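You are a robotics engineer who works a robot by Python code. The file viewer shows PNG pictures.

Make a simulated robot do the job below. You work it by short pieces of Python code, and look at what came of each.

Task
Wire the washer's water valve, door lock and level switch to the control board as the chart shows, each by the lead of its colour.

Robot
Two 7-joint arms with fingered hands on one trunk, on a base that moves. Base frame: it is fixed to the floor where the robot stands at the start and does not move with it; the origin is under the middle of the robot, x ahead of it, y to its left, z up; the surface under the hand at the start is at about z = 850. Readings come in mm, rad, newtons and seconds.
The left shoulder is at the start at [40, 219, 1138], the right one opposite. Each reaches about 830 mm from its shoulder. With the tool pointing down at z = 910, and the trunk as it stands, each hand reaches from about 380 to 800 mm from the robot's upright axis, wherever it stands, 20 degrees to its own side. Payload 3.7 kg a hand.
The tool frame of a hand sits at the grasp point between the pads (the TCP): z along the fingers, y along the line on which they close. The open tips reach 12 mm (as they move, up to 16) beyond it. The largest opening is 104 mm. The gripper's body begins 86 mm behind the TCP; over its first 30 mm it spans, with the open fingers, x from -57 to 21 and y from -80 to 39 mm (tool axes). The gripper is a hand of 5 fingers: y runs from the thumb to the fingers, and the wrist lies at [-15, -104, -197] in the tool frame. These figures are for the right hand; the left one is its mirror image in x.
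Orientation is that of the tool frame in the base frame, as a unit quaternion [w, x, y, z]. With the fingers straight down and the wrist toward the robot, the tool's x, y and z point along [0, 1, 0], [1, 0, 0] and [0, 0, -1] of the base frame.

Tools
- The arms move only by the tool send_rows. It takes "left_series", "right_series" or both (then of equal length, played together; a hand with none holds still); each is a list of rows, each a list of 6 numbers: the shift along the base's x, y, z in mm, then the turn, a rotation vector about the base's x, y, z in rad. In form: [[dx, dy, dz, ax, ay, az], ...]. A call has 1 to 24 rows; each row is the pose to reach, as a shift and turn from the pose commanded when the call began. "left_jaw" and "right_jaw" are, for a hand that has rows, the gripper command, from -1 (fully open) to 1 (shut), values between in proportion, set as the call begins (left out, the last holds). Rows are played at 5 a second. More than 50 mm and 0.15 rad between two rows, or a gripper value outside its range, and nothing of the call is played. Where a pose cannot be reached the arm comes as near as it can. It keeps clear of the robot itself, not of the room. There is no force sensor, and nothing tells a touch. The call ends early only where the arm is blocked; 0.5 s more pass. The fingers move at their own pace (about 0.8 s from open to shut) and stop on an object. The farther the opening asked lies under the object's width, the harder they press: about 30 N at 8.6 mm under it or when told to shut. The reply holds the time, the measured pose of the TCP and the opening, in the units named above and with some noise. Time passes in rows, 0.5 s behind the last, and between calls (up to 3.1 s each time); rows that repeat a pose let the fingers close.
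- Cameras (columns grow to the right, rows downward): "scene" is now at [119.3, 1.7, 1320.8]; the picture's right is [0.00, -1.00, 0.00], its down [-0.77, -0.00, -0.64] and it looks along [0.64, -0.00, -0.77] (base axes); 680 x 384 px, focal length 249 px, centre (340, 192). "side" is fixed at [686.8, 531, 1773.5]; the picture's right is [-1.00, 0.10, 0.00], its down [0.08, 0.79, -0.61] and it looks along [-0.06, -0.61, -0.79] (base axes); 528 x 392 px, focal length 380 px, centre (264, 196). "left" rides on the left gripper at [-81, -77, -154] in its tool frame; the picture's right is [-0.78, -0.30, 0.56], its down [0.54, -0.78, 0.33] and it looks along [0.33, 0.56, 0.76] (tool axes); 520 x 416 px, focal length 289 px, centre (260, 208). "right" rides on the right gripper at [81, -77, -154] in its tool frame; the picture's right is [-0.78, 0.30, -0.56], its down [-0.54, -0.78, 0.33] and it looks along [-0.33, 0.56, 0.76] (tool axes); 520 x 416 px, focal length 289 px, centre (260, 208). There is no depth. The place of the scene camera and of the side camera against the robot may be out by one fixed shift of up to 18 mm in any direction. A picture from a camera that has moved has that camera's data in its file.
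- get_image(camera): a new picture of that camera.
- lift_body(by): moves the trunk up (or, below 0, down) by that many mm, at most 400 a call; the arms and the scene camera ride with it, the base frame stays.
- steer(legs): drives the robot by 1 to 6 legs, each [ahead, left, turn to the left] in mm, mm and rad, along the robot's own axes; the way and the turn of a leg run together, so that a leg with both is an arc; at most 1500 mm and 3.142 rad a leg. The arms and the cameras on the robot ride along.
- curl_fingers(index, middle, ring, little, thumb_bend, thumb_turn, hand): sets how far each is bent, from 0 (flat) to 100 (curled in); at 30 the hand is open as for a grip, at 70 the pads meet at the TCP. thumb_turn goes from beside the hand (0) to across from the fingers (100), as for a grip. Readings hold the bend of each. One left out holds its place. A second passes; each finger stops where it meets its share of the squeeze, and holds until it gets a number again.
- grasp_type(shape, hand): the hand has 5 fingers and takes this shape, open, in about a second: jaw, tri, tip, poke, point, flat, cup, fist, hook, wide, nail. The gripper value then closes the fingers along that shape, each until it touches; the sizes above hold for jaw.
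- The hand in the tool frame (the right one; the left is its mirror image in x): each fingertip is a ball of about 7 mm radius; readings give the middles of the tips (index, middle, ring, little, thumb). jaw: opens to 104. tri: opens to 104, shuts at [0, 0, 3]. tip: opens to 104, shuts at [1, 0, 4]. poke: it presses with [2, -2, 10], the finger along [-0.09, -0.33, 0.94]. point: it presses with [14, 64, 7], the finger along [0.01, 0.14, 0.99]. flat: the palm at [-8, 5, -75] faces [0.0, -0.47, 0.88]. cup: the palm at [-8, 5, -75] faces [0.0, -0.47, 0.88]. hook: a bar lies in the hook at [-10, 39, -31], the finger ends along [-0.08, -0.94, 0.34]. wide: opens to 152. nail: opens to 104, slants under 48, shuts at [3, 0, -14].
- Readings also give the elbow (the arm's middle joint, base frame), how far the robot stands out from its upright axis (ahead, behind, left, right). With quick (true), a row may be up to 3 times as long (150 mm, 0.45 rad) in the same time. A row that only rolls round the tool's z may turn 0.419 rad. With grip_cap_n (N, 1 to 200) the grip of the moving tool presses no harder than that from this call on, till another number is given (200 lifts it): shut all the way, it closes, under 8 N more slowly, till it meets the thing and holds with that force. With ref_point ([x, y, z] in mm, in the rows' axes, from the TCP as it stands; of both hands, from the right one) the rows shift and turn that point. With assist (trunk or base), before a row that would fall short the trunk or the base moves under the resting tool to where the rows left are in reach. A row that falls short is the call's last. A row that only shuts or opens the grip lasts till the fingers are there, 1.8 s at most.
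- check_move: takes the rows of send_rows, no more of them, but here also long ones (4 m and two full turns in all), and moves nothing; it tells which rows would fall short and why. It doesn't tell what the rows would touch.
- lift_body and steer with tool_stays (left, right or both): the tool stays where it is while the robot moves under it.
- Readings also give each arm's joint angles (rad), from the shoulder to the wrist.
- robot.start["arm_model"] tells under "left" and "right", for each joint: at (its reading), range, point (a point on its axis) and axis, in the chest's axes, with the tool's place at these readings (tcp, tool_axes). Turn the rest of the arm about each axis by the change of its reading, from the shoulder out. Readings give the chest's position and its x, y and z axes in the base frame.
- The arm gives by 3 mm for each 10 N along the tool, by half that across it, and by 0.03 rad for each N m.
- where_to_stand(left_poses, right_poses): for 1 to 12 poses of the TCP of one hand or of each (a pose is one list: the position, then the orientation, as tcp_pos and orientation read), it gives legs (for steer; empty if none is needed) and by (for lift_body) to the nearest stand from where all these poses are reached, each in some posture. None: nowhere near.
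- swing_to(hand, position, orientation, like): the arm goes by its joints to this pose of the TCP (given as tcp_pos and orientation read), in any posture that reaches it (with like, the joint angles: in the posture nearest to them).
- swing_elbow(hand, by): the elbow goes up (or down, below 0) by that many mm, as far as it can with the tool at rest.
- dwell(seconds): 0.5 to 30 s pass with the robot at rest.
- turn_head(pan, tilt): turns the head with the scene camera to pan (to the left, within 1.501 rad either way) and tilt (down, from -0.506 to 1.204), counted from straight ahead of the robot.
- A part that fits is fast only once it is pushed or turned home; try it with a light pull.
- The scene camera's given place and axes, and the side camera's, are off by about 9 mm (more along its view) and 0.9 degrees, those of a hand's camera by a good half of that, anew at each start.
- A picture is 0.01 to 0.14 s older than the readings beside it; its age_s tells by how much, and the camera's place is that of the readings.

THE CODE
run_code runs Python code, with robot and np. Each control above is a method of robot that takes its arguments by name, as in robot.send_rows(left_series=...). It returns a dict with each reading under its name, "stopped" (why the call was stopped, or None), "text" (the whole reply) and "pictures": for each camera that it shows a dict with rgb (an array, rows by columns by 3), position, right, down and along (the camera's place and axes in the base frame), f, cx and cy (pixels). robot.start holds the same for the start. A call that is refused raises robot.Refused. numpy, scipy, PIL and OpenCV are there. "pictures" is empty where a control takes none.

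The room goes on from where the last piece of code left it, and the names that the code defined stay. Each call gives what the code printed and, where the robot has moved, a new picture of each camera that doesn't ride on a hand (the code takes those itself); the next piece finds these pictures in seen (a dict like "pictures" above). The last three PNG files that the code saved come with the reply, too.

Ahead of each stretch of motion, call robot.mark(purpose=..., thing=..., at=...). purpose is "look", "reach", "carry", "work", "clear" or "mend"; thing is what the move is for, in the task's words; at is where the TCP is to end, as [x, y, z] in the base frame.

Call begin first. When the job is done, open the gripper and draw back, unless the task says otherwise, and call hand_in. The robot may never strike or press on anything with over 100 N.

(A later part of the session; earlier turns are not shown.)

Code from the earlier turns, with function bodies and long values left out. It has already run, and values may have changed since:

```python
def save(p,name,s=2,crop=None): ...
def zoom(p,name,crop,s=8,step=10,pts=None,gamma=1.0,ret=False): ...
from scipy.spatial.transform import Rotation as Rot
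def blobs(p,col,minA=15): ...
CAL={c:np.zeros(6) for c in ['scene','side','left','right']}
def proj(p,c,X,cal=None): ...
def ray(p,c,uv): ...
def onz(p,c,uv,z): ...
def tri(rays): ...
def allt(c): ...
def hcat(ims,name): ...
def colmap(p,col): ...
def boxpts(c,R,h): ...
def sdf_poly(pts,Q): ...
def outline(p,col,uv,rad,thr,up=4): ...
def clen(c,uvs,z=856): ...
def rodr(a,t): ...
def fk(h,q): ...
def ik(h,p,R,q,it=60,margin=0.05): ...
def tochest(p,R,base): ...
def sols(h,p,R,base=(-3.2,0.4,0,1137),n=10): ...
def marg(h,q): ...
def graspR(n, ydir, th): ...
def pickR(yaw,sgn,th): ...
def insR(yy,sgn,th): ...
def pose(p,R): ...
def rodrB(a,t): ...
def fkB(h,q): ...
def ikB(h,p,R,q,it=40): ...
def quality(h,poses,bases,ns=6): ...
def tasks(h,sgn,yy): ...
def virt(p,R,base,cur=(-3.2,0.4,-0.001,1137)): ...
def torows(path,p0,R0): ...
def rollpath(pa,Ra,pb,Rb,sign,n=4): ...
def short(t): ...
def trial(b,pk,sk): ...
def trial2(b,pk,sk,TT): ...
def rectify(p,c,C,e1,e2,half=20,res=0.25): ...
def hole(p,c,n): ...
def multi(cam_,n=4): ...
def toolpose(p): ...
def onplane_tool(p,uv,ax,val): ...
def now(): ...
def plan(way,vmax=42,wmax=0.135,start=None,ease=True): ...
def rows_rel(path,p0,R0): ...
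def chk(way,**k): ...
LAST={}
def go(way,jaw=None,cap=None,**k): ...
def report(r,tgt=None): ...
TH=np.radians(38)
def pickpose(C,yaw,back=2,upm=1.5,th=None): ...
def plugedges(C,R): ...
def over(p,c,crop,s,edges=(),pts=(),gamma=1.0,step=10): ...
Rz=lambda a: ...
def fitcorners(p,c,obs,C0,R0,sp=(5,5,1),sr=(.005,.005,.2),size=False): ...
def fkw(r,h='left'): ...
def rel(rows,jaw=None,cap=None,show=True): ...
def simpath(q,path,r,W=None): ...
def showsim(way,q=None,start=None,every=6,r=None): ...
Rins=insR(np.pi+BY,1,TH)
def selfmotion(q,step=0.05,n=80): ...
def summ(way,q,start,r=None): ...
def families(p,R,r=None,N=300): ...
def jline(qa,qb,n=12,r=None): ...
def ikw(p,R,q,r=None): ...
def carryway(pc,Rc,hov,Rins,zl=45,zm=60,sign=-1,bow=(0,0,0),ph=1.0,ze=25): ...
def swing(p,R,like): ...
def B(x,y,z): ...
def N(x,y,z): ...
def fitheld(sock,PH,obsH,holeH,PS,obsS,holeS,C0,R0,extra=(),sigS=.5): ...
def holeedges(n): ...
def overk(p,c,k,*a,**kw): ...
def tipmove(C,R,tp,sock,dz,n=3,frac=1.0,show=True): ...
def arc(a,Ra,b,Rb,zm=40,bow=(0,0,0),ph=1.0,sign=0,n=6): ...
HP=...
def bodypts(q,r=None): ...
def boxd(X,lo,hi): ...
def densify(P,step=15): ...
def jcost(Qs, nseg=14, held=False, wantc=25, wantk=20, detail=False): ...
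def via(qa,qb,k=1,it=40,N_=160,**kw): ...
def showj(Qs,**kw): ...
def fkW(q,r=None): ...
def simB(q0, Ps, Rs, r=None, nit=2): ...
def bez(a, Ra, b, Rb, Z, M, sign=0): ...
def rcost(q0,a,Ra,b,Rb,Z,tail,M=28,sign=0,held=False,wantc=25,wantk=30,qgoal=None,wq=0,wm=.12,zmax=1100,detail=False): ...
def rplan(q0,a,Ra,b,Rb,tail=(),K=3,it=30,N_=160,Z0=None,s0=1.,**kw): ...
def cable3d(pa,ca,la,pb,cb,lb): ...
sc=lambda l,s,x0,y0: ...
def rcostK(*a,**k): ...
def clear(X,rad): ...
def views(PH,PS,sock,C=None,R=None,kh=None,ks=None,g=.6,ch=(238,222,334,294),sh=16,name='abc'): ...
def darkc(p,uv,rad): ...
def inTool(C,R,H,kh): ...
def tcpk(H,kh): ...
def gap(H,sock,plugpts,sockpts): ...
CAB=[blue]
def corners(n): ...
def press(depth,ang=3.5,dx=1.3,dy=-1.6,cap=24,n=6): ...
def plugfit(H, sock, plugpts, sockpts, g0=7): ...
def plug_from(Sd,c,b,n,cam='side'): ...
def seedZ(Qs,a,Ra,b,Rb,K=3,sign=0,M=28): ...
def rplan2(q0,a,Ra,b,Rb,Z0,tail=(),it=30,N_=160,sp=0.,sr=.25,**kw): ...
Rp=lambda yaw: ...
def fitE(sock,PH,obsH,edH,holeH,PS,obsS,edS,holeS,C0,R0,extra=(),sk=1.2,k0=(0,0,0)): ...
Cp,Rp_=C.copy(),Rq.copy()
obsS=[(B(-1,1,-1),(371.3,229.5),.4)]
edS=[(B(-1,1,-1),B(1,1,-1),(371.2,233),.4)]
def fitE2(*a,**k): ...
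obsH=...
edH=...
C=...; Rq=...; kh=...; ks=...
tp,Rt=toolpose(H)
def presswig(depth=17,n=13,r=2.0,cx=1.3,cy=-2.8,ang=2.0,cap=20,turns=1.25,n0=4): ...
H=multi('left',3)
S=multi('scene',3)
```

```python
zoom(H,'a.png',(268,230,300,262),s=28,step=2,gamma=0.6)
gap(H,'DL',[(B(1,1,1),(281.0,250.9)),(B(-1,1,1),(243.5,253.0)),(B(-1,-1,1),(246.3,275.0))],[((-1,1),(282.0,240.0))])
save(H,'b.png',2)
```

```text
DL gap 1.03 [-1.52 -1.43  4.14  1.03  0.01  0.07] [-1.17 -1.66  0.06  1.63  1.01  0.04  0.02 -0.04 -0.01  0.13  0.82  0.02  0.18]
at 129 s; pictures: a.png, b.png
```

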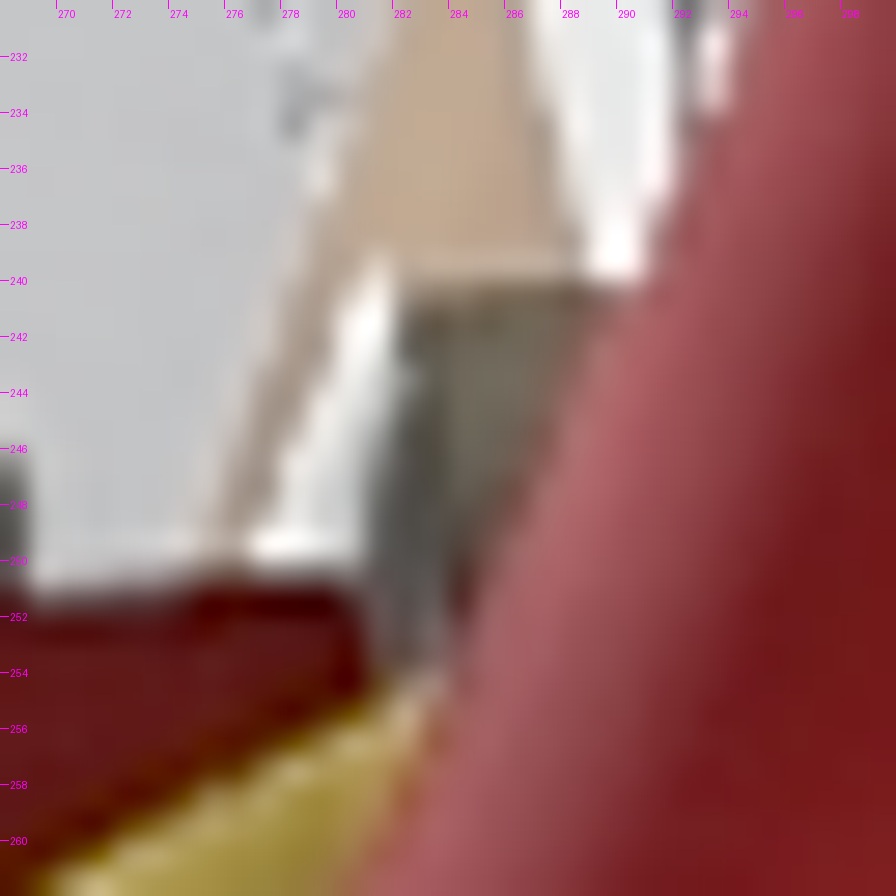

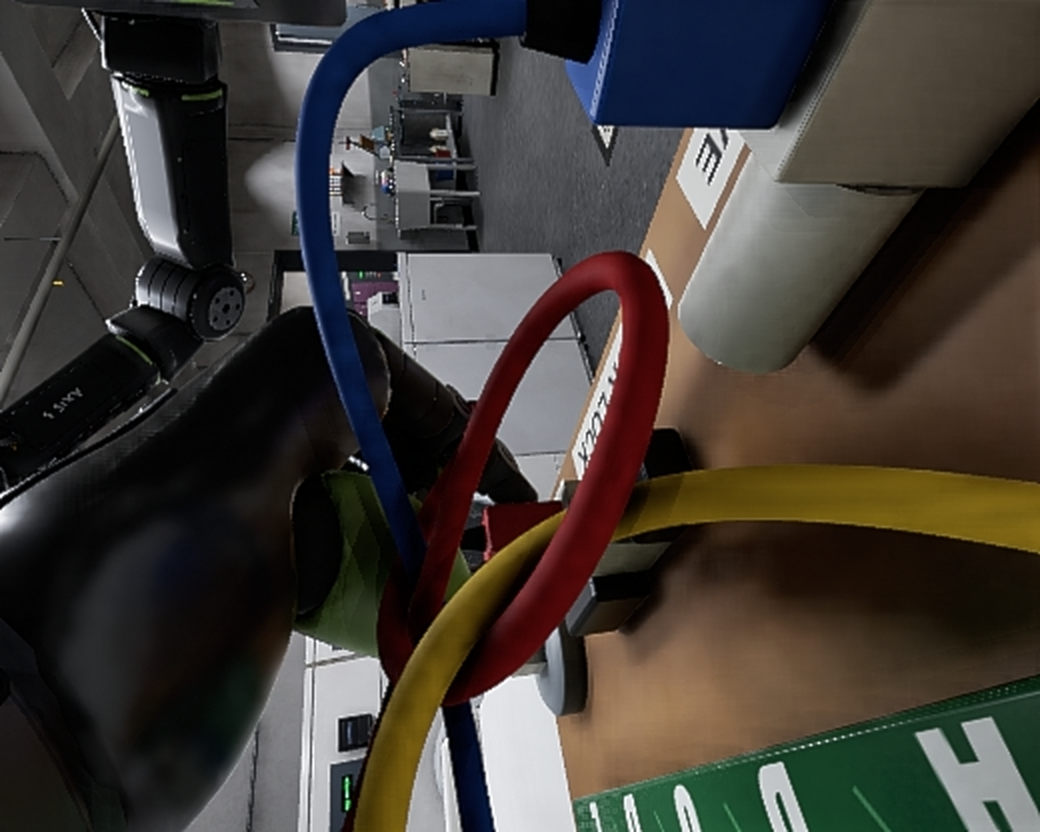

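```python
rel([[-0.4,1.0,3.5,0,-0.008,0],[-0.8,2.0,7,0,-0.016,0],[-1,2.5,10,0,-0.02,0],[-1,2.6,12,0,-0.02,0],[-1,2.6,12,0,-0.02,0]],jaw=1,cap=10)
H=multi('left',3); S=multi('scene',4); Sd=multi('side',4)
zoom(H,'a.png',(240,218,340,300),s=11,step=5,gamma=0.5)
zoom(S,'b.png',(240,130,440,280),s=5,step=10,gamma=0.8)
zoom(Sd,'c.png',(260,160,400,310),s=7,step=10,gamma=0.8)
```

```text
tcp [ 342.31 -125.87  918.88] | read [344.4, -124.6, 920.6] w 8.4 q [0.414, 1.871, -0.934, 2.154, -0.232, 0.833, 0.271] elbow [391.0, 253.5, 1213.6] tips [-0.1, 10.4, 5.3] [0.7, -14.3, 3.2] chest [-59.2, -20.9, 1137.7] t 130.2
at 130 s; pictures: scene, side, a.png, b.png, c.png
```

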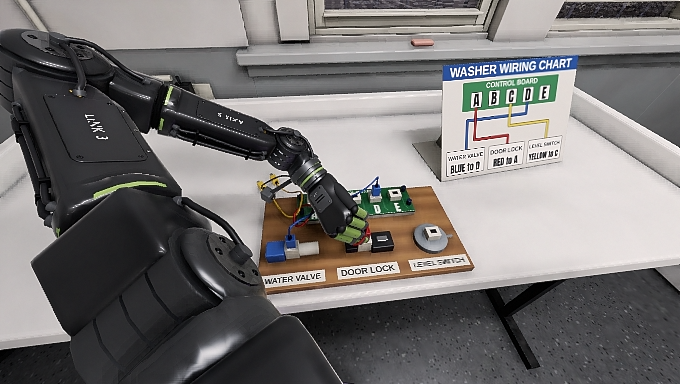

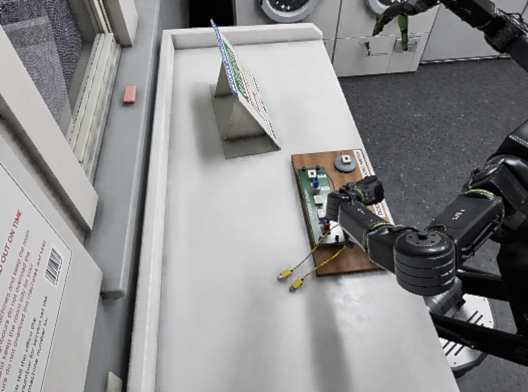

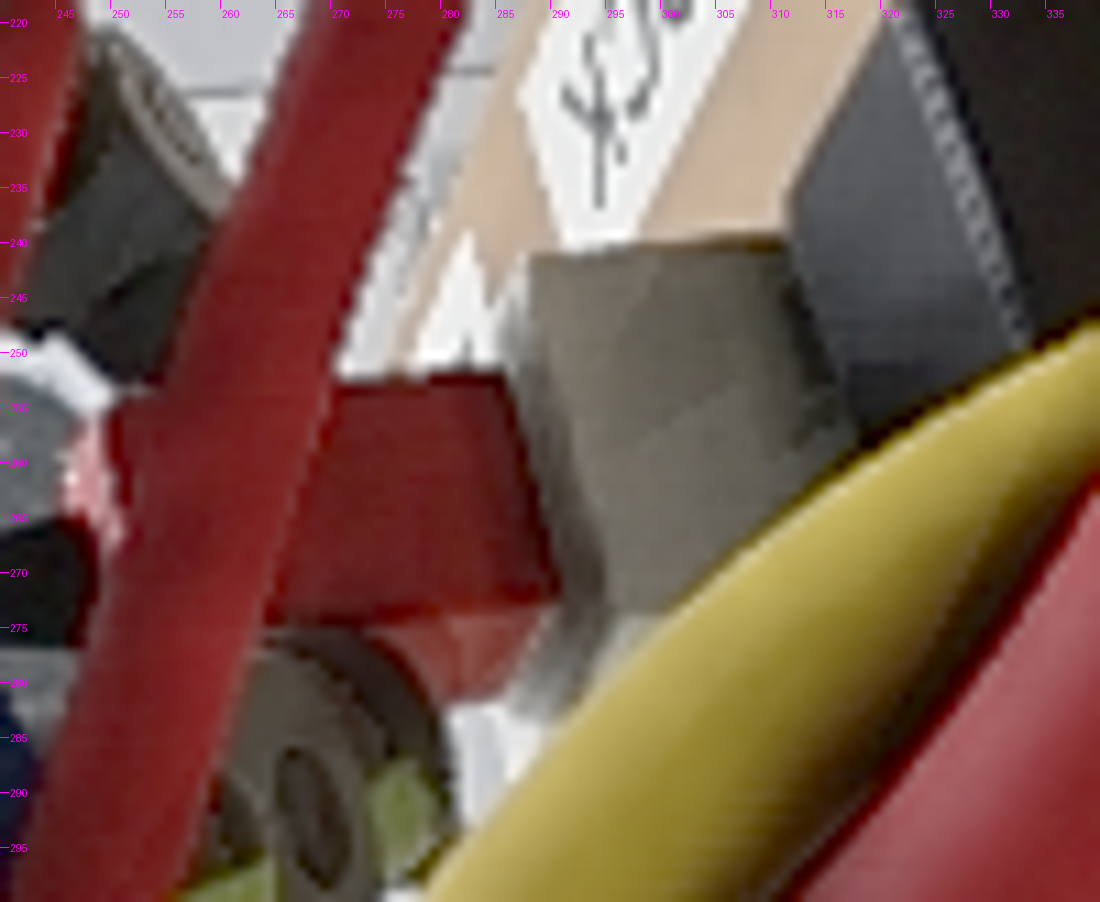

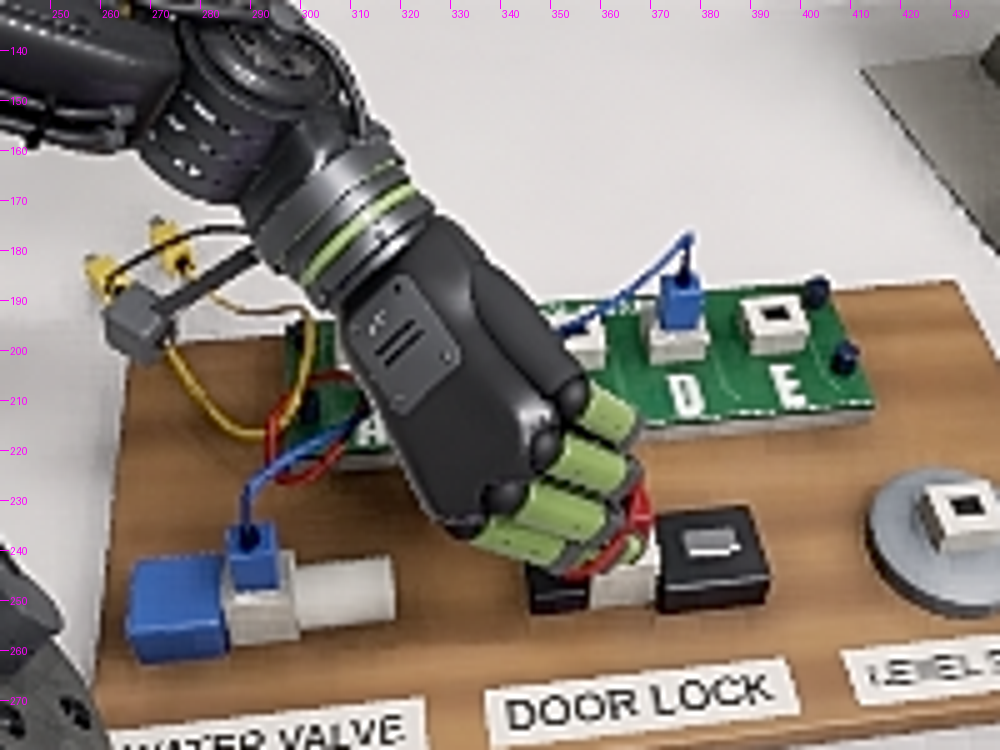

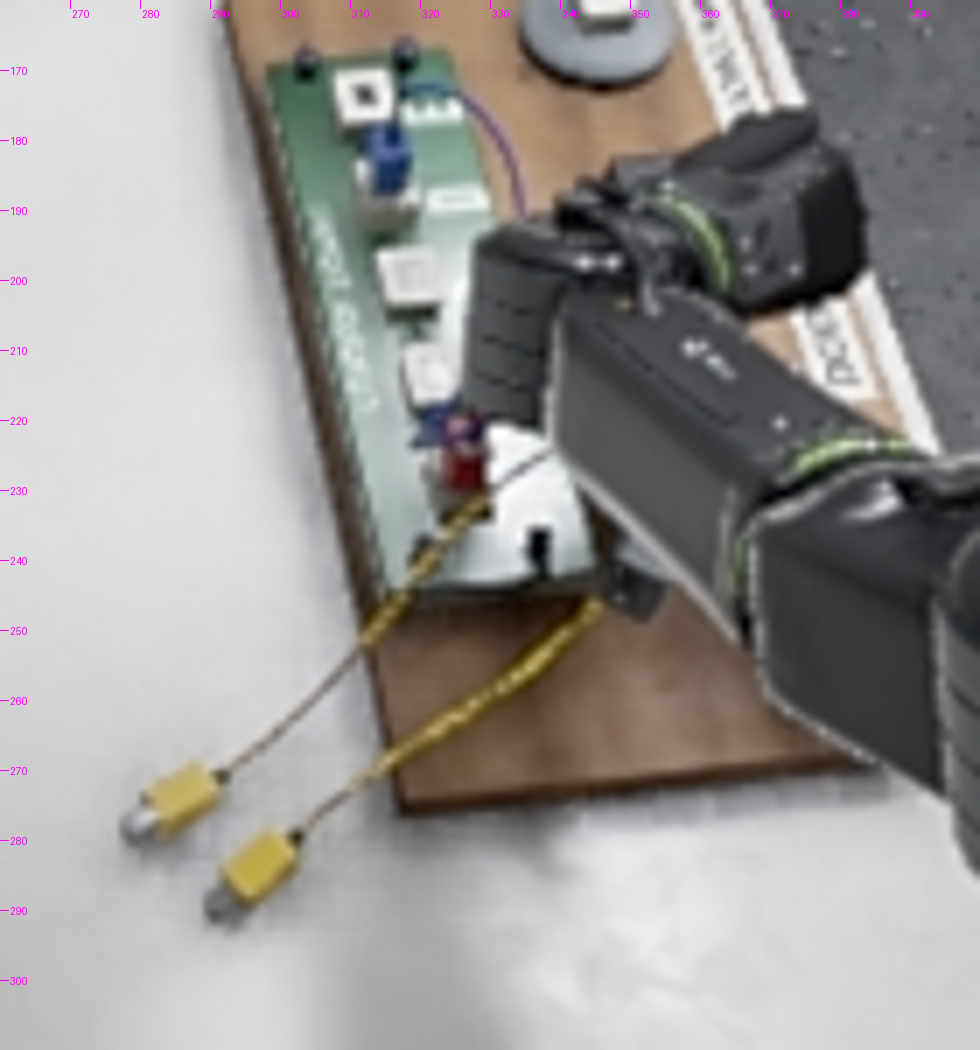

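```python
zoom(H,'a.png',(274,234,310,284),s=20,step=2,gamma=0.6)
zoom(Sd,'b.png',(274,264,310,296),s=26,step=2,gamma=0.9)
gap(H,'DL',[(B(1,1,1),(286.0,251.7)),(B(1,-1,1),(291,272.2)),(B(-1,1,1),(249.7,254.8))],[((-1,1),(288.0,241.0)),((1,1),(295.7,273.7))])
```

```text
DL gap 1.09 [-2.27 -1.75 -0.05  1.09  0.45 -0.16] [-0.46 -0.71  0.31 -1.16  0.04  1.12 -1.86 -1.05  1.77  1.68 -0.39 -0.03 -1.27  1.12 -0.4 ]
at 130 s; pictures: a.png, b.png
```

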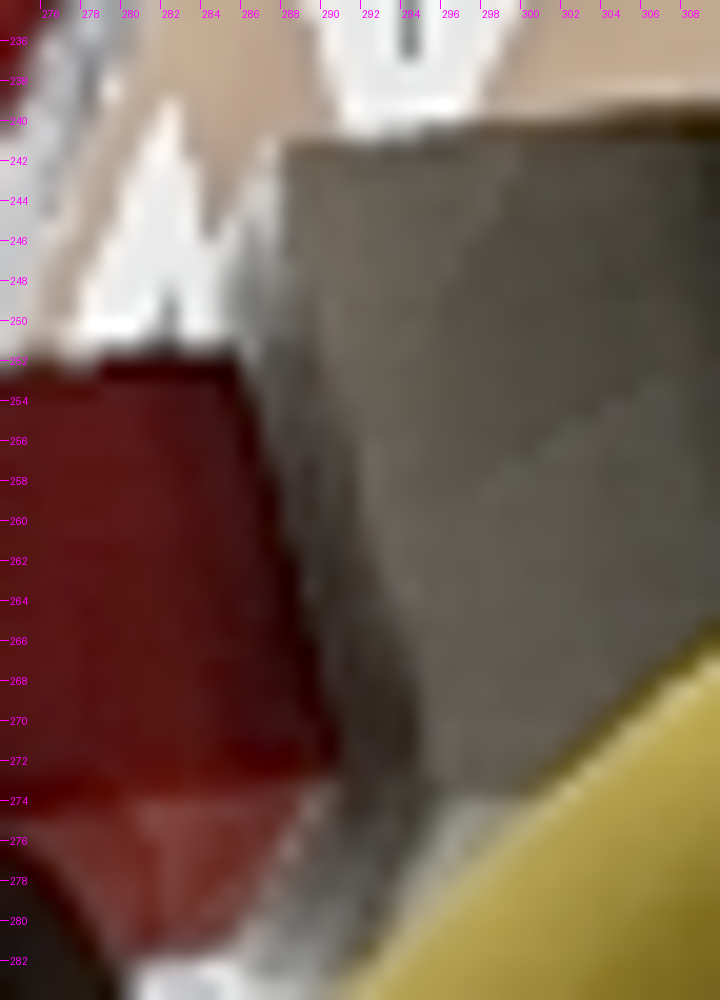

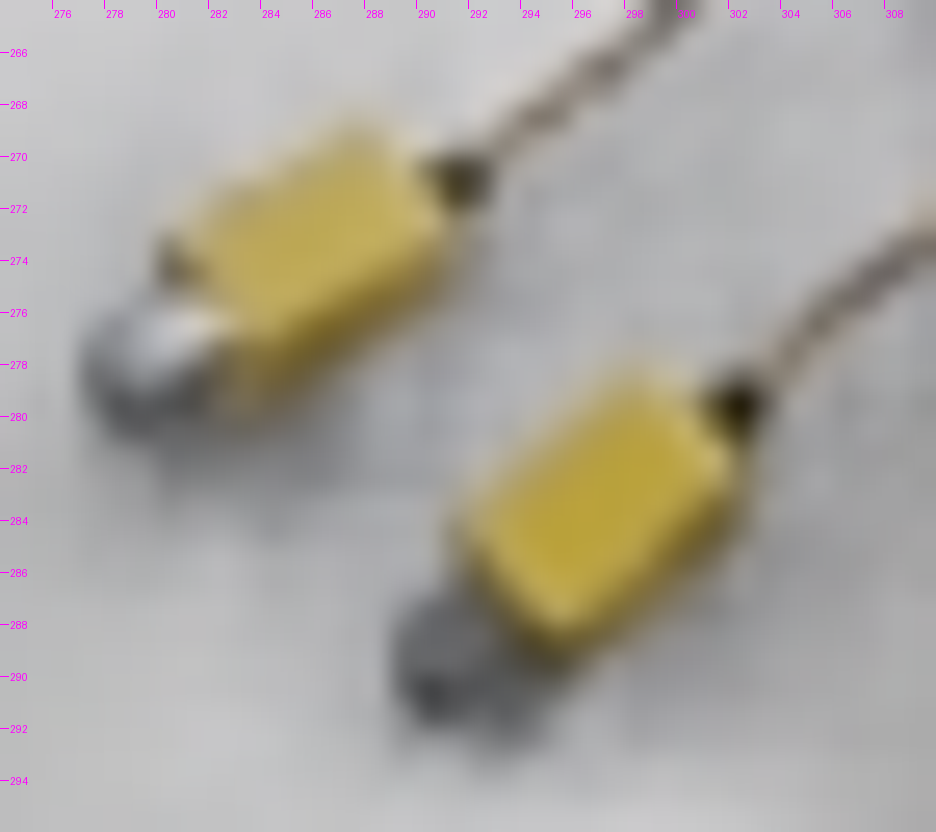

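```python
pc,Rc=now(); q=np.array(LAST['left_joint angles'])
rows=[[0,0,-1.5],[0,4,0],[-2,15,5],[-3,27,15],[-2,36,34],[5,42,58],[15,46,78],[18,47,84]]
print(summ([(pc+np.array(r_),Rc) for r_ in rows[2:]],q,(pc,Rc)))
robot.mark(purpose='clear',thing='red lead plug in the door lock',at=list(map(float,pc+rows[-1])))
rel(rows,jaw=0.42,cap=10)
H=multi('left',3); S=multi('scene',4); Sd=multi('side',4)
save(H,'a.png',2)
zoom(S,'b.png',(240,130,440,280),s=5,step=10,gamma=0.8)
zoom(Sd,'c.png',(260,160,400,310),s=7,step=10,gamma=0.8)
```

```text
('ok', 'minm 0.32 endm 0.38 dq 0.06', 'minelb 1228', 'q', array([ 0.54,  2.14, -0.96,  2.14, -0.06,  1.1 ,  0.24]), 'elb', array([ 336.,  277., 1279.]))
tcp [ 363.12  -78.23 1003.31] | read [363.7, -78.5, 1005.3] w 30.9 q [0.543, 2.145, -0.953, 2.133, -0.063, 1.107, 0.243] elbow [332.8, 280.2, 1278.4] tips [-0.1, 22.4, 3.4] [-0.2, -23.4, 3.3] chest [-59.2, -20.4, 1137.4] t 132.3
at 132 s; pictures: scene, side, a.png, b.png, c.png
```

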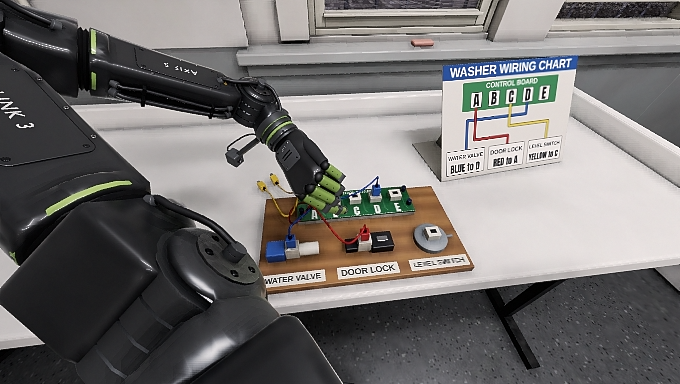

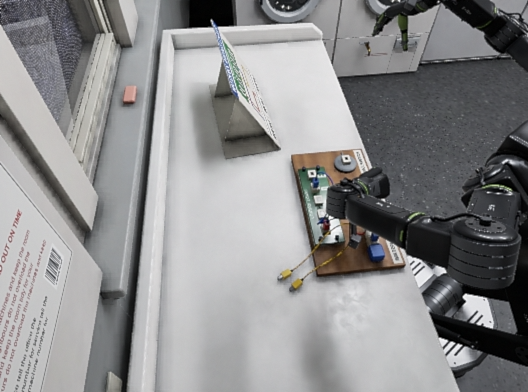

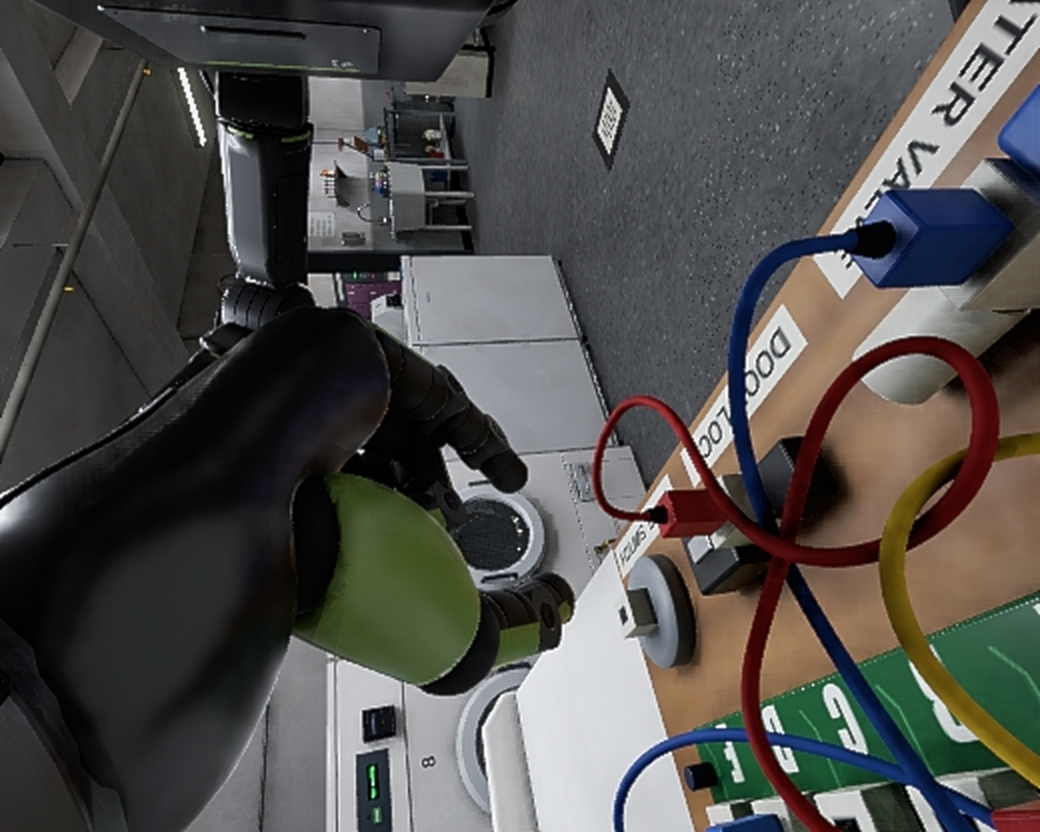

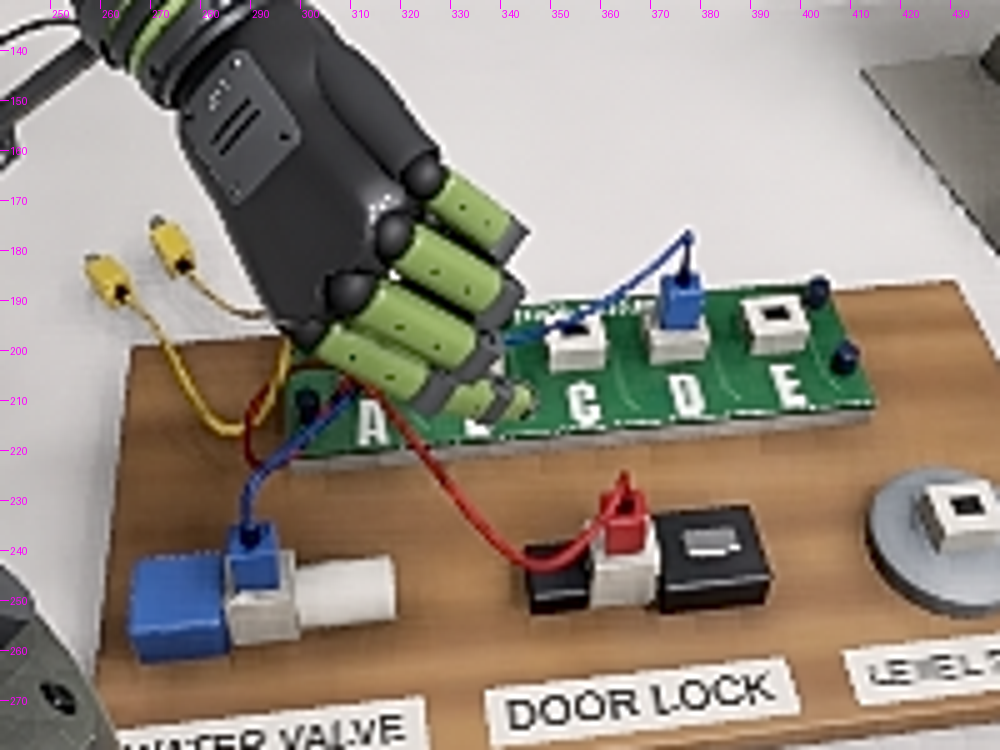

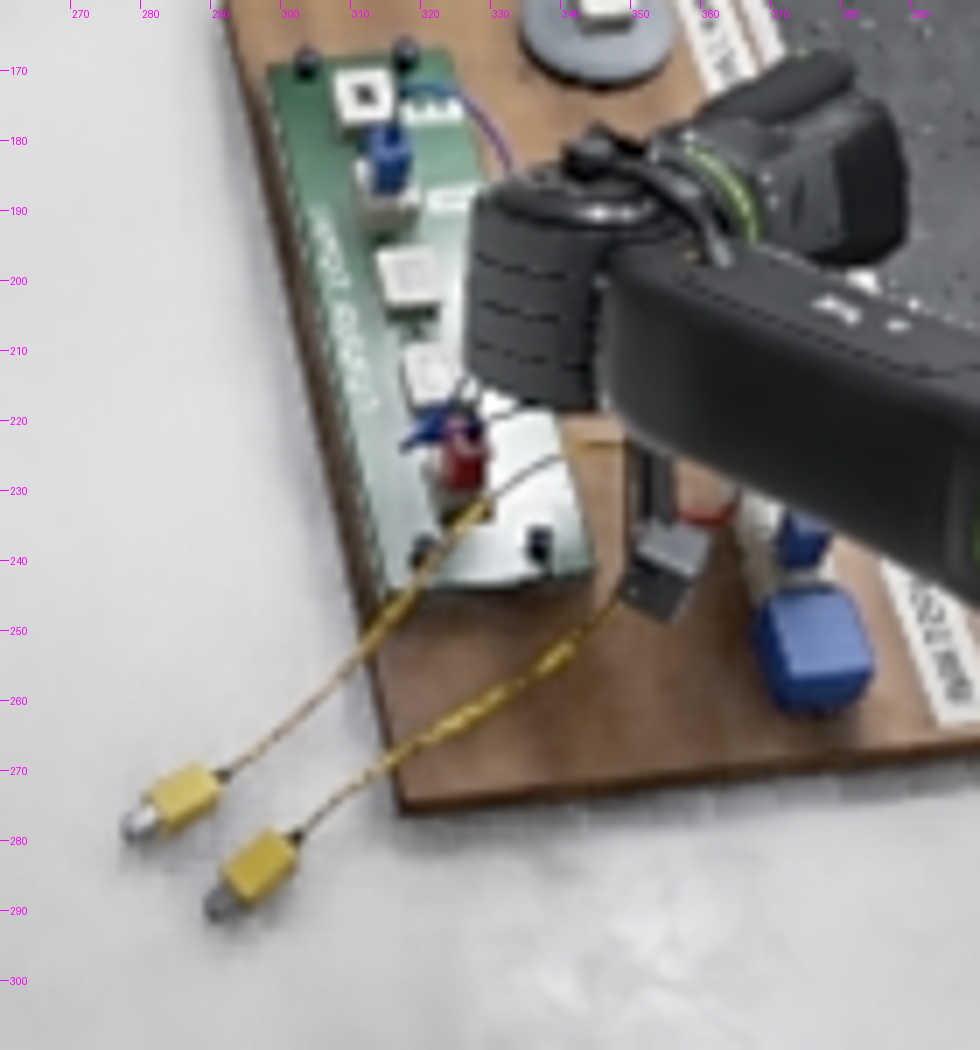

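```python
zoom(S,'a.png',(252,168,286,200),s=28,step=2,gamma=0.9)
zoom(Sd,'b.png',(272,256,324,298),s=20,step=2,gamma=0.9)
Y2,yY2=plug_from(Sd,(286,274.3),(291.7,270.9),(278,279))
Y1,yY1=plug_from(Sd,(297.3,283.8),(302.4,279.6),(290.3,290.3))
print(blobs(S,'y'))
print('corner',onz(Sd,'side',(316.6,274.3),871),onz(S,'scene',(266.2,199.3),871),'edge',onz(Sd,'side',(311.5,252),871),onz(Sd,'side',(360,269.8),871))
print(proj(S,'scene',Y2),proj(S,'scene',Y1))
```

```text
[585.39  79.63 861.  ] yaw 26.823453314107596 len 43.6944778755249
[559.63 109.29 861.  ] yaw 36.68897346632756 len 44.3858155836215
[(np.float64(274.0), np.float64(178.9), 32), (np.float64(261.5), np.float64(185.0), 20)]
corner [506.8   92.27 871.  ] [503.01  92.25 871.  ] edge [508.76  25.32 871.  ] [390.82  90.5  871.  ]
[274.44 179.85] [262.62 186.94]
at 132 s; pictures: a.png, b.png
```

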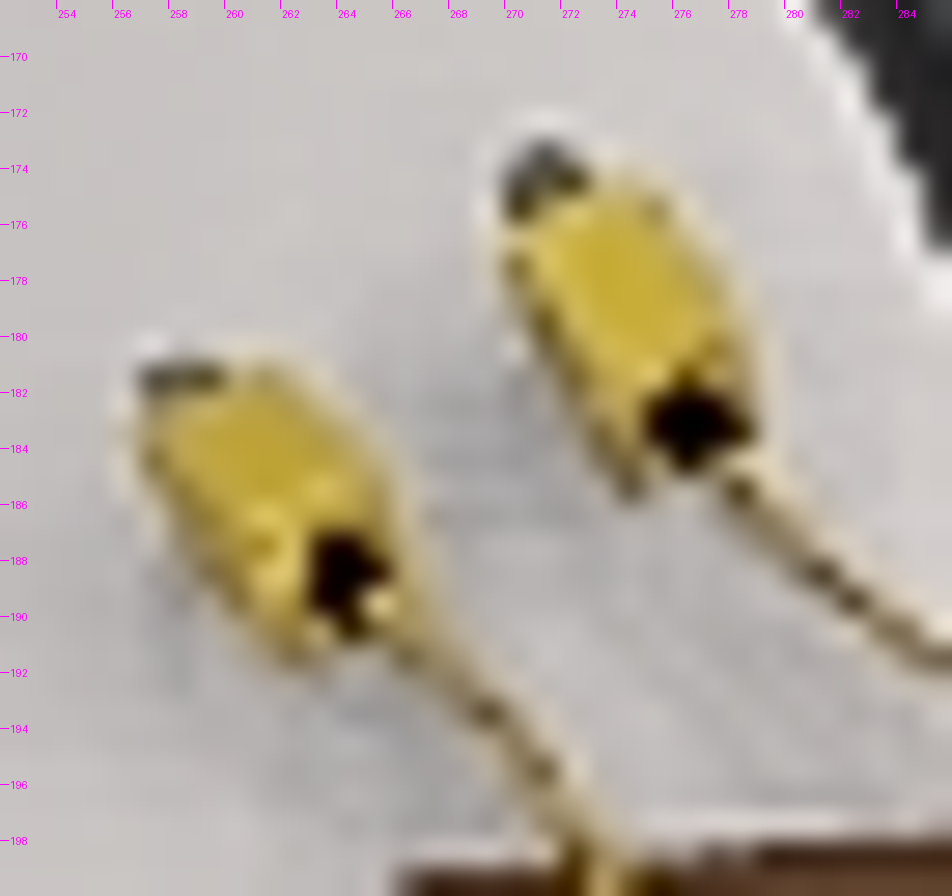

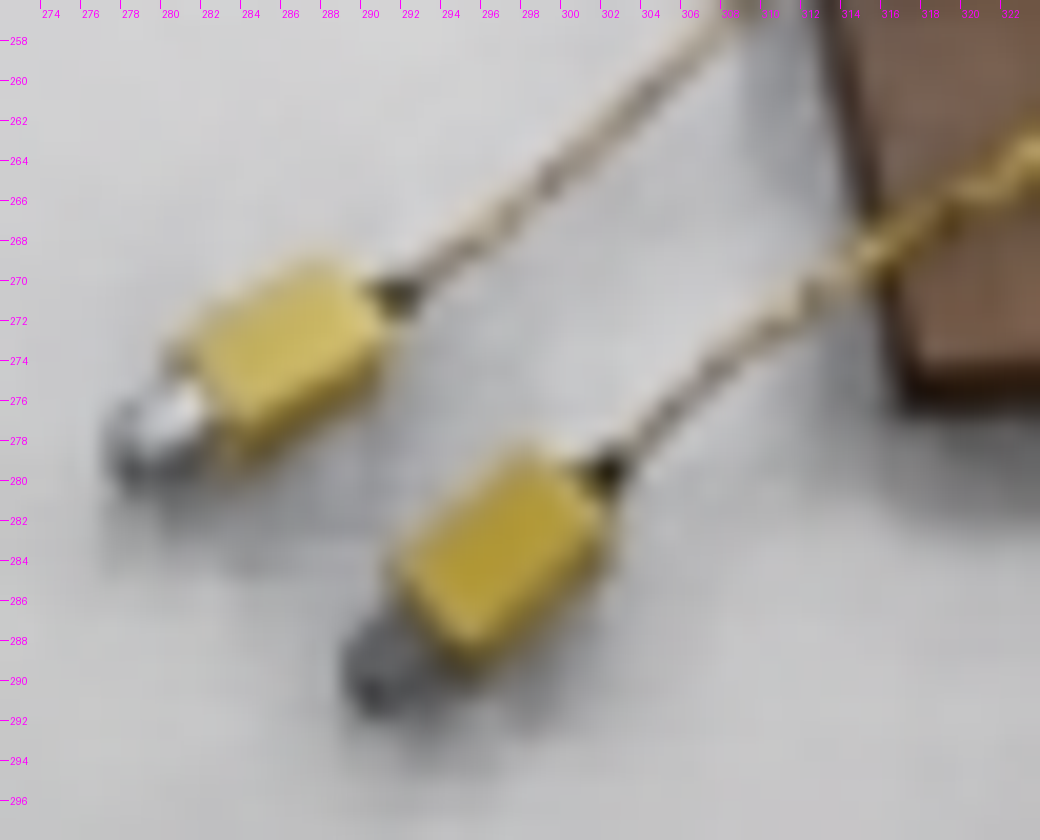

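```python
for nm,a,b in [('Y2boot',(276.7,183.1),(291.8,270.8)),('Y2c',(274.2,179.6),(286,274.2)),('Y2nose',(271.3,175.2),(278.6,278.3)),('Y1boot',(264.2,188.7),(302.4,279.6)),('Y1c',(261.7,186.1),(297.3,283.8)),('Y1nose',(258.3,182.8),(290.8,289.6)),('corner',(266.2,199.2),(317.3,274.2))]:
    print(nm,tri([ray(S,'scene',a),ray(Sd,'side',b)]))
Ry=lambda y,p=0: Rot.from_euler('ZY',[y,p]).as_matrix()
hcat([overk(Sd,'side',CAL['side'],(272,262,312,298),18,plugedges(Y2,Ry(yY2))+plugedges(Y1,Ry(yY1)),gamma=.9),overk(S,'scene',CAL['scene'],(252,168,286,200),20,plugedges(Y2,Ry(yY2))+plugedges(Y1,Ry(yY1)),gamma=.9)],'a.png')
```

```text
Y2boot [569.03  71.99 863.2 ]
Y2c [585.39  80.01 862.08]
Y2nose [606.02  89.66 861.17]
Y1boot [545.53 102.16 867.76]
Y1c [559.96 110.96 864.22]
Y1nose [578.49 123.2  859.93]
corner [504.54  92.19 870.15]
at 132 s; pictures: a.png
```

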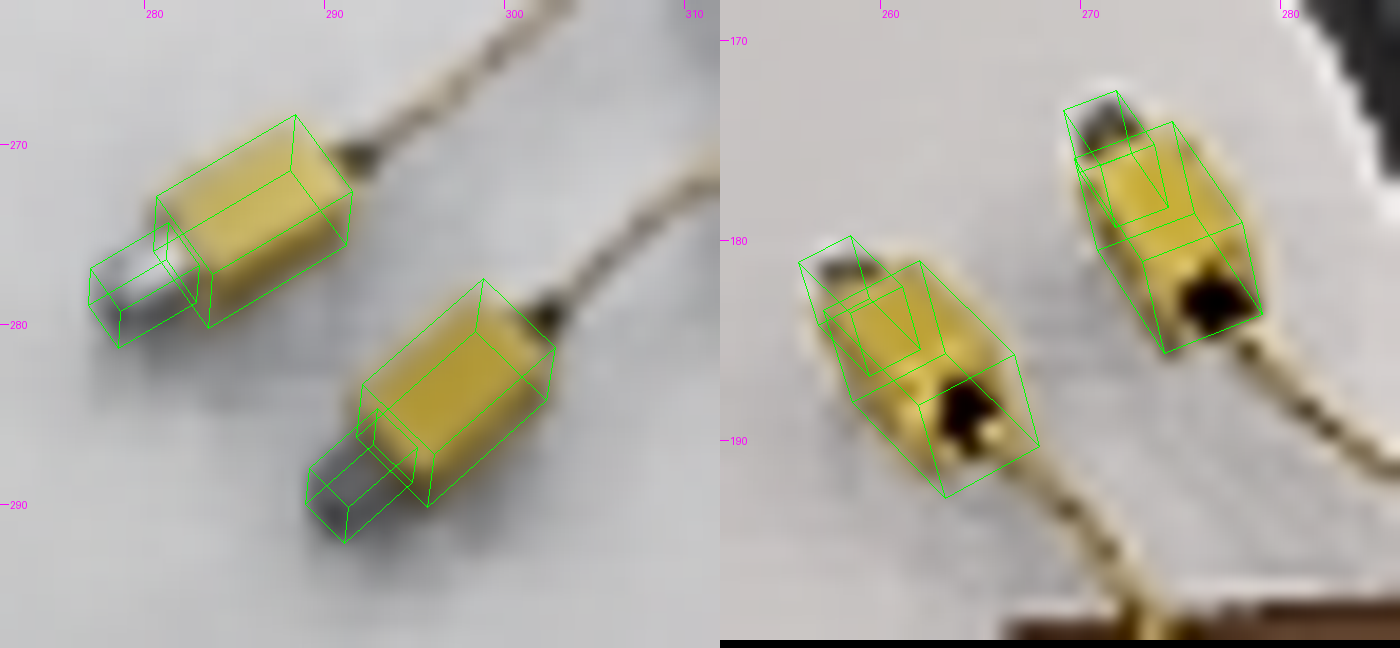

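```python
tp,Rt=now()
pts=[tp+Rt@h[:3] for h in HP[:12]]
for h,p_ in zip(HP,pts): print(h,proj(S,'scene',p_))
hcat([over(S,'scene',(280,140,360,225),12,pts=pts,gamma=.7,step=5)],'a.png')
print(LAST['left_fingertips'],LAST['left_bend'])
for f in LAST['left_fingertips']: print(proj(S,'scene',tp+Rt@np.array(f)))
```

```text
[0. 0. 4. 8.] [340.99 201.06]
[ 0. 22.  4.  8.] [342.96 209.21]
[  0. -22.   4.   9.] [339.16 193.48]
[  0.  35. -25.  10.] [331.83 207.16]
[  0. -38. -25.  12.] [326.81 181.14]
[ 12.   5. -30.   9.] [332.07 190.03]
[ 28.  35. -36.   9.] [338.42 193.6 ]
[ 28.   3. -36.   9.] [335.59 181.7 ]
[ 45.  30. -50.   9.] [338.82 180.66]
[ 45.  20. -75.  15.] [326.11 168.96]
[-10.  20. -75.  16.] [303.84 191.51]
[  0. -40. -70.  20.] [308.03 168.45]
[[-0.1, 22.4, 3.4], [8.8, -3.7, -46.7], [25.1, -6.4, -54.6], [35.9, -8.7, -62.2], [-0.2, -23.4, 3.3]] [57.0, 93.0, 95.0, 96.0, 57.0, 100.0]
[342.71 209.25]
[323.05 183.59]
[325.65 174.22]
[326.33 166.91]
[338.71 192.92]
at 132 s; pictures: a.png
```

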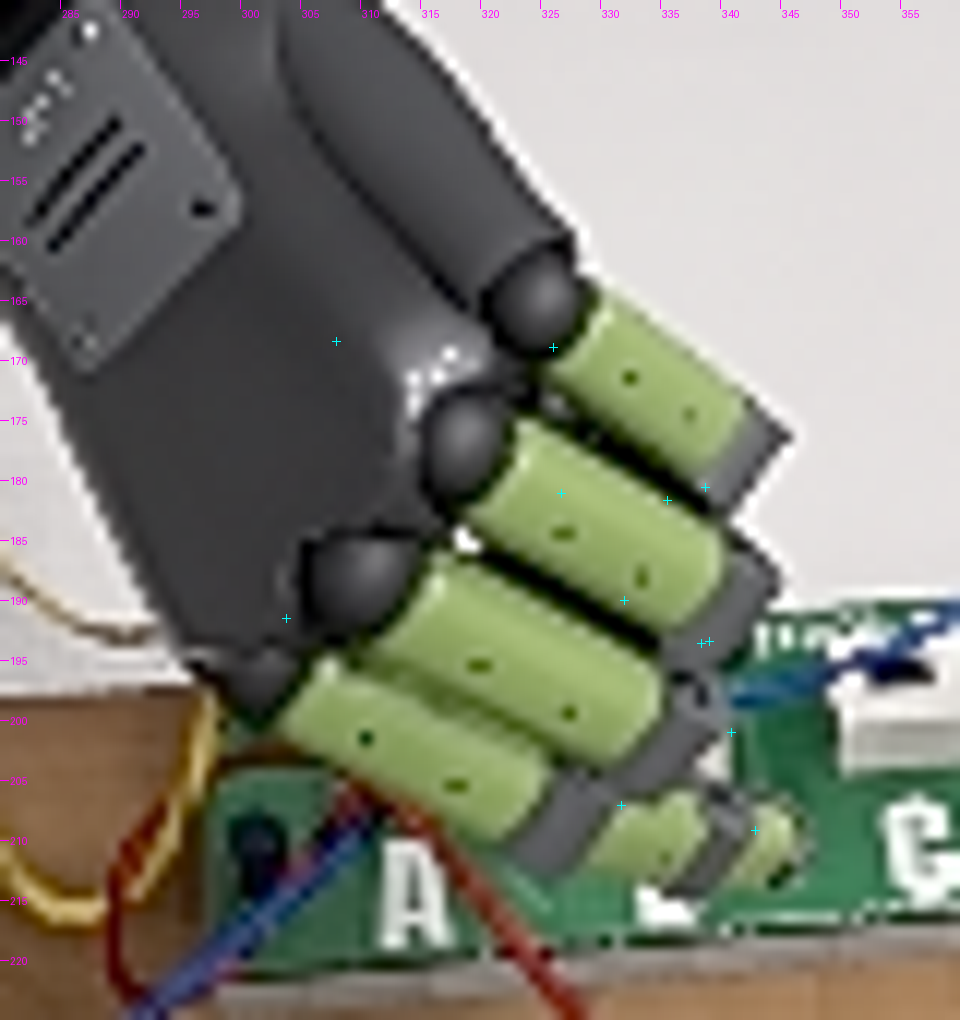

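```python
def ony(uv,y):
    o,d=ray(S,'scene',uv); o=Rt.T@(o-tp); d=Rt.T@d; return o+d*(y-o[1])/d[1]
KN=[]
for nm,uv,ys in [('little',(345.9,176.4),(15,25,35)),('ring',(345,189.3),(20,30,40)),('middle',(341,199),(20,30,40)),('littleMCP',(328,160),(20,30,40))]:
    for y in ys:
        p_=ony(uv,y); print(nm,p_,[ (t,round(852+13.5-p_[0]*np.sin(np.radians(t))-p_[2]*np.cos(np.radians(t))),round(p_[0]*np.cos(np.radians(t))-p_[2]*np.sin(np.radians(t)))) for t in (38,33,28)])
```

```text
little [ 51.58  15.   -37.08] [(38, 863, 63), (33, 869, 63), (28, 874, 63)]
little [ 55.64  25.   -43.47] [(38, 866, 71), (33, 872, 70), (28, 878, 70)]
little [ 59.69  35.   -49.87] [(38, 868, 78), (33, 875, 77), (28, 882, 76)]
ring [ 33.71  20.   -23.05] [(38, 863, 41), (33, 866, 41), (28, 870, 41)]
ring [ 38.39  30.   -29.98] [(38, 865, 49), (33, 870, 49), (28, 874, 48)]
ring [ 43.07  40.   -36.92] [(38, 868, 57), (33, 873, 56), (28, 878, 55)]
middle [ 14.22  20.   -13.86] [(38, 868, 20), (33, 869, 19), (28, 871, 19)]
middle [ 19.52  30.   -21.09] [(38, 870, 28), (33, 873, 28), (28, 875, 27)]
middle [ 24.81  40.   -28.31] [(38, 873, 37), (33, 876, 36), (28, 879, 35)]
littleMCP [ 58.84  20.   -83.36] [(38, 895, 98), (33, 903, 95), (28, 911, 91)]
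littleMCP [ 62.73  30.   -88.4 ] [(38, 897, 104), (33, 905, 101), (28, 914, 97)]
littleMCP [ 66.61  40.   -93.44] [(38, 898, 110), (33, 908, 107), (28, 917, 103)]
at 132 s; pictures: none, as the robot has not moved
```

```python
lh=sc([(645,517),(610,512),(597,480),(605,435),(630,402),(655,402),(685,440),(715,495),(760,538),(820,556),(880,550),(940,518),(982,465),(988,400),(960,355),(915,342),(860,365),(820,425),(797,500),(780,570),(757,640),(750,700),(762,760),(800,815)],2,0,0)
lsc=sc([(624,505),(624,475),(610,515),(575,555),(540,568),(505,550),(460,500),(410,430),(365,380),(330,362),(295,365),(262,385),(247,420),(255,455),(275,462),(310,440),(350,390)],5,240,130)
c5=cable3d(H,'left',lh[:20],S,'scene',lsc); print(c5[::22].round(0))
redAll=densify(np.vstack([c5[::15],[(440,-25,965),(458,-28,962),(462,-27,935)]]))
blue=densify([(465,-178,935),(458,-176,965),(419,-153,963),(420,-120,938),(451,-63,906),(482,-30,912),(468,-15,932),(440,-15,945),(400,0,955),(355,18,965),(341,20,935)])
yel=densify([(568,72,863),(508,25,880),(460,-5,915),(420,-15,925),(400,10,905),(440,50,880),(505,80,874),(545,102,868)])
CAB[:]=[blue,redAll,yel]
def RinsT(th): return Rot.from_rotvec([np.radians(th)-TH,0,0]).as_matrix()@Rins
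Y2=np.array([585.4,79.8,861.]); yY2=np.radians(26.5); TY=np.radians(34)
pc,Rc=now(); q=np.array(LAST['left_joint angles'])
pP,RP=pickpose(Y2,yY2,back=1.5,upm=2,th=TY); hov=pP+[0,0,48]; tail=[(pP+[0,0,24],RP),(pP,RP)]
qg=np.array([-0.6,2.0,-0.2,1.8,-1.6,1.4,0.5]); qh,ok=ikw(hov,RP,qg); print(qh,ok)
Z0=seedZ([q,qh],pc,Rc,hov,RP); print(Z0)
Z1=Z0.copy(); Z1[:,:3]=[[0,0,40],[0,0,-10],[0,0,0]]
way,qe,Z=rplan2(q,pc,Rc,hov,RP,Z1,tail=tail,it=35,sp=6,qgoal=qh,wq=40)
print(summ(way,q,(pc,Rc)))
```

```text
[[ 343. -129.  936.]
 [ 339. -125.  953.]
 [ 323. -118.  955.]
 [ 311. -105.  949.]
 [ 312.  -87.  940.]
 [ 339.  -62.  947.]
 [ 360.  -50.  951.]
 [ 379.  -36.  958.]
 [ 392.  -29.  958.]
 [ 400.  -23.  955.]
 [ 407.  -11.  955.]
 [ 410.   -3.  952.]
 [ 410.    4.  949.]
 [ 409.   10.  945.]
 [ 405.   16.  942.]
 [ 399.   20.  938.]
 [ 391.   21.  931.]
 [ 381.   20.  929.]
 [ 376.   19.  935.]
 [ 373.   13.  937.]
 [ 372.    5.  940.]
 [ 376.   -4.  943.]
 [ 383.  -11.  946.]
 [ 390.  -18.  949.]
 [ 396.  -23.  951.]]
[-0.57  2.16 -0.12  1.82 -1.53  1.54  0.47] True
[[-35.52  35.75 -40.69   0.04   0.01  -0.02]
 [-12.09 -16.72  -2.84  -0.03  -0.02  -0.  ]
 [ -2.63   1.31   0.11   0.    -0.01   0.  ]]
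{'cost': 553.84, 'L': 297.75, 'rot': 104.12, 'clear': 21.27, 'arm': 39.78, 'cable': 30.01, 'm': 0.21, 'mend': 0.24, 'err': 0.01}
   [ 386.  -61. 1007.] [ 0.34  2.12 -0.64  2.   -0.29  1.31  0.39] clr 91 cab 41 elb [ 355.  250. 1289.]
   [ 417.  -39. 1010.] [ 0.13  2.15 -0.38  1.9  -0.49  1.48  0.42] clr 92 cab 36 elb [ 367.  218. 1306.]
   [ 446.  -17. 1009.] [ 0.04  2.2  -0.32  1.86 -0.62  1.54  0.37] clr 89 cab 30 elb [ 368.  200. 1320.]
   [ 476.    5. 1000.] [-0.05  2.24 -0.3   1.83 -0.75  1.55  0.33] clr 80 cab 40 elb [ 371.  183. 1328.]
   [508.  27. 981.] [-0.19  2.28 -0.27  1.83 -0.92  1.51  0.31] clr 62 cab 53 elb [ 379.  154. 1333.]
   [541.  50. 954.] [-0.37  2.32 -0.25  1.85 -1.13  1.43  0.34] clr 45 cab 56 elb [ 392.  117. 1330.]
   [574.  73. 922.] [-0.58  2.35 -0.25  1.83 -1.33  1.34  0.42] clr 28 cab 44 elb [ 409.   78. 1312.]
   [582.  78. 914.] [-0.63  2.36 -0.25  1.82 -1.37  1.32  0.45] clr 21 cab 40 elb [ 414.   69. 1305.]
   end [-0.81  2.33 -0.17  1.78 -1.41  1.26  0.52]
('ok', 'minm 0.20 endm 0.20 dq 0.07', 'minelb 1281', 'q', array([-0.63,  2.37, -0.25,  1.82, -1.37,  1.32,  0.45]), 'elb', array([ 413.,   68., 1306.]))
at 132 s; pictures: none, as the robot has not moved
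```

```python
c_=chk(way); print(c_)
if 'every row' in c_[1]:
    robot.mark(purpose='reach',thing='first plug of the yellow lead',at=list(map(float,pP)))
    r=go(way,jaw=0.42,wmax=.135)
    H=multi('left',4)
    E=plugedges(Y2,Ry(yY2))+plugedges(np.array([560,111,864.]),Ry(np.radians(33),np.radians(11)))
    u=proj(H,'left',Y2); print(u)
    cr=(int(u[0])-45,int(u[1])-35,int(u[0])+45,int(u[1])+35); print(cr)
    zoom(H,'a.png',cr,s=12,step=5,gamma=0.7)
    hcat([overk(H,'left',CAL['left'],(190,200,320,330),8,E,gamma=.7)],'b.png')
    save(H,'c.png',2)
```

```text
(15, 'every row is in reach | ')
tcp [581.89  77.39 915.  ] err [-0.41 -0.87  1.1 ] rot [-0.13  0.13 -0.34] | read [582.9, 76.5, 914.9] w 31.0 q [-0.597, 2.321, -0.23, 1.84, -1.408, 1.367, 0.454] elbow [416.8, 82.7, 1302.1] tips [-0.1, 22.4, 3.4] [-0.2, -23.4, 3.3] chest [-57.7, -20.4, 1136.6] t 135.7
[267.52 287.39]
(222, 252, 312, 322)
at 136 s; pictures: scene, side, a.png, b.png, c.png
```

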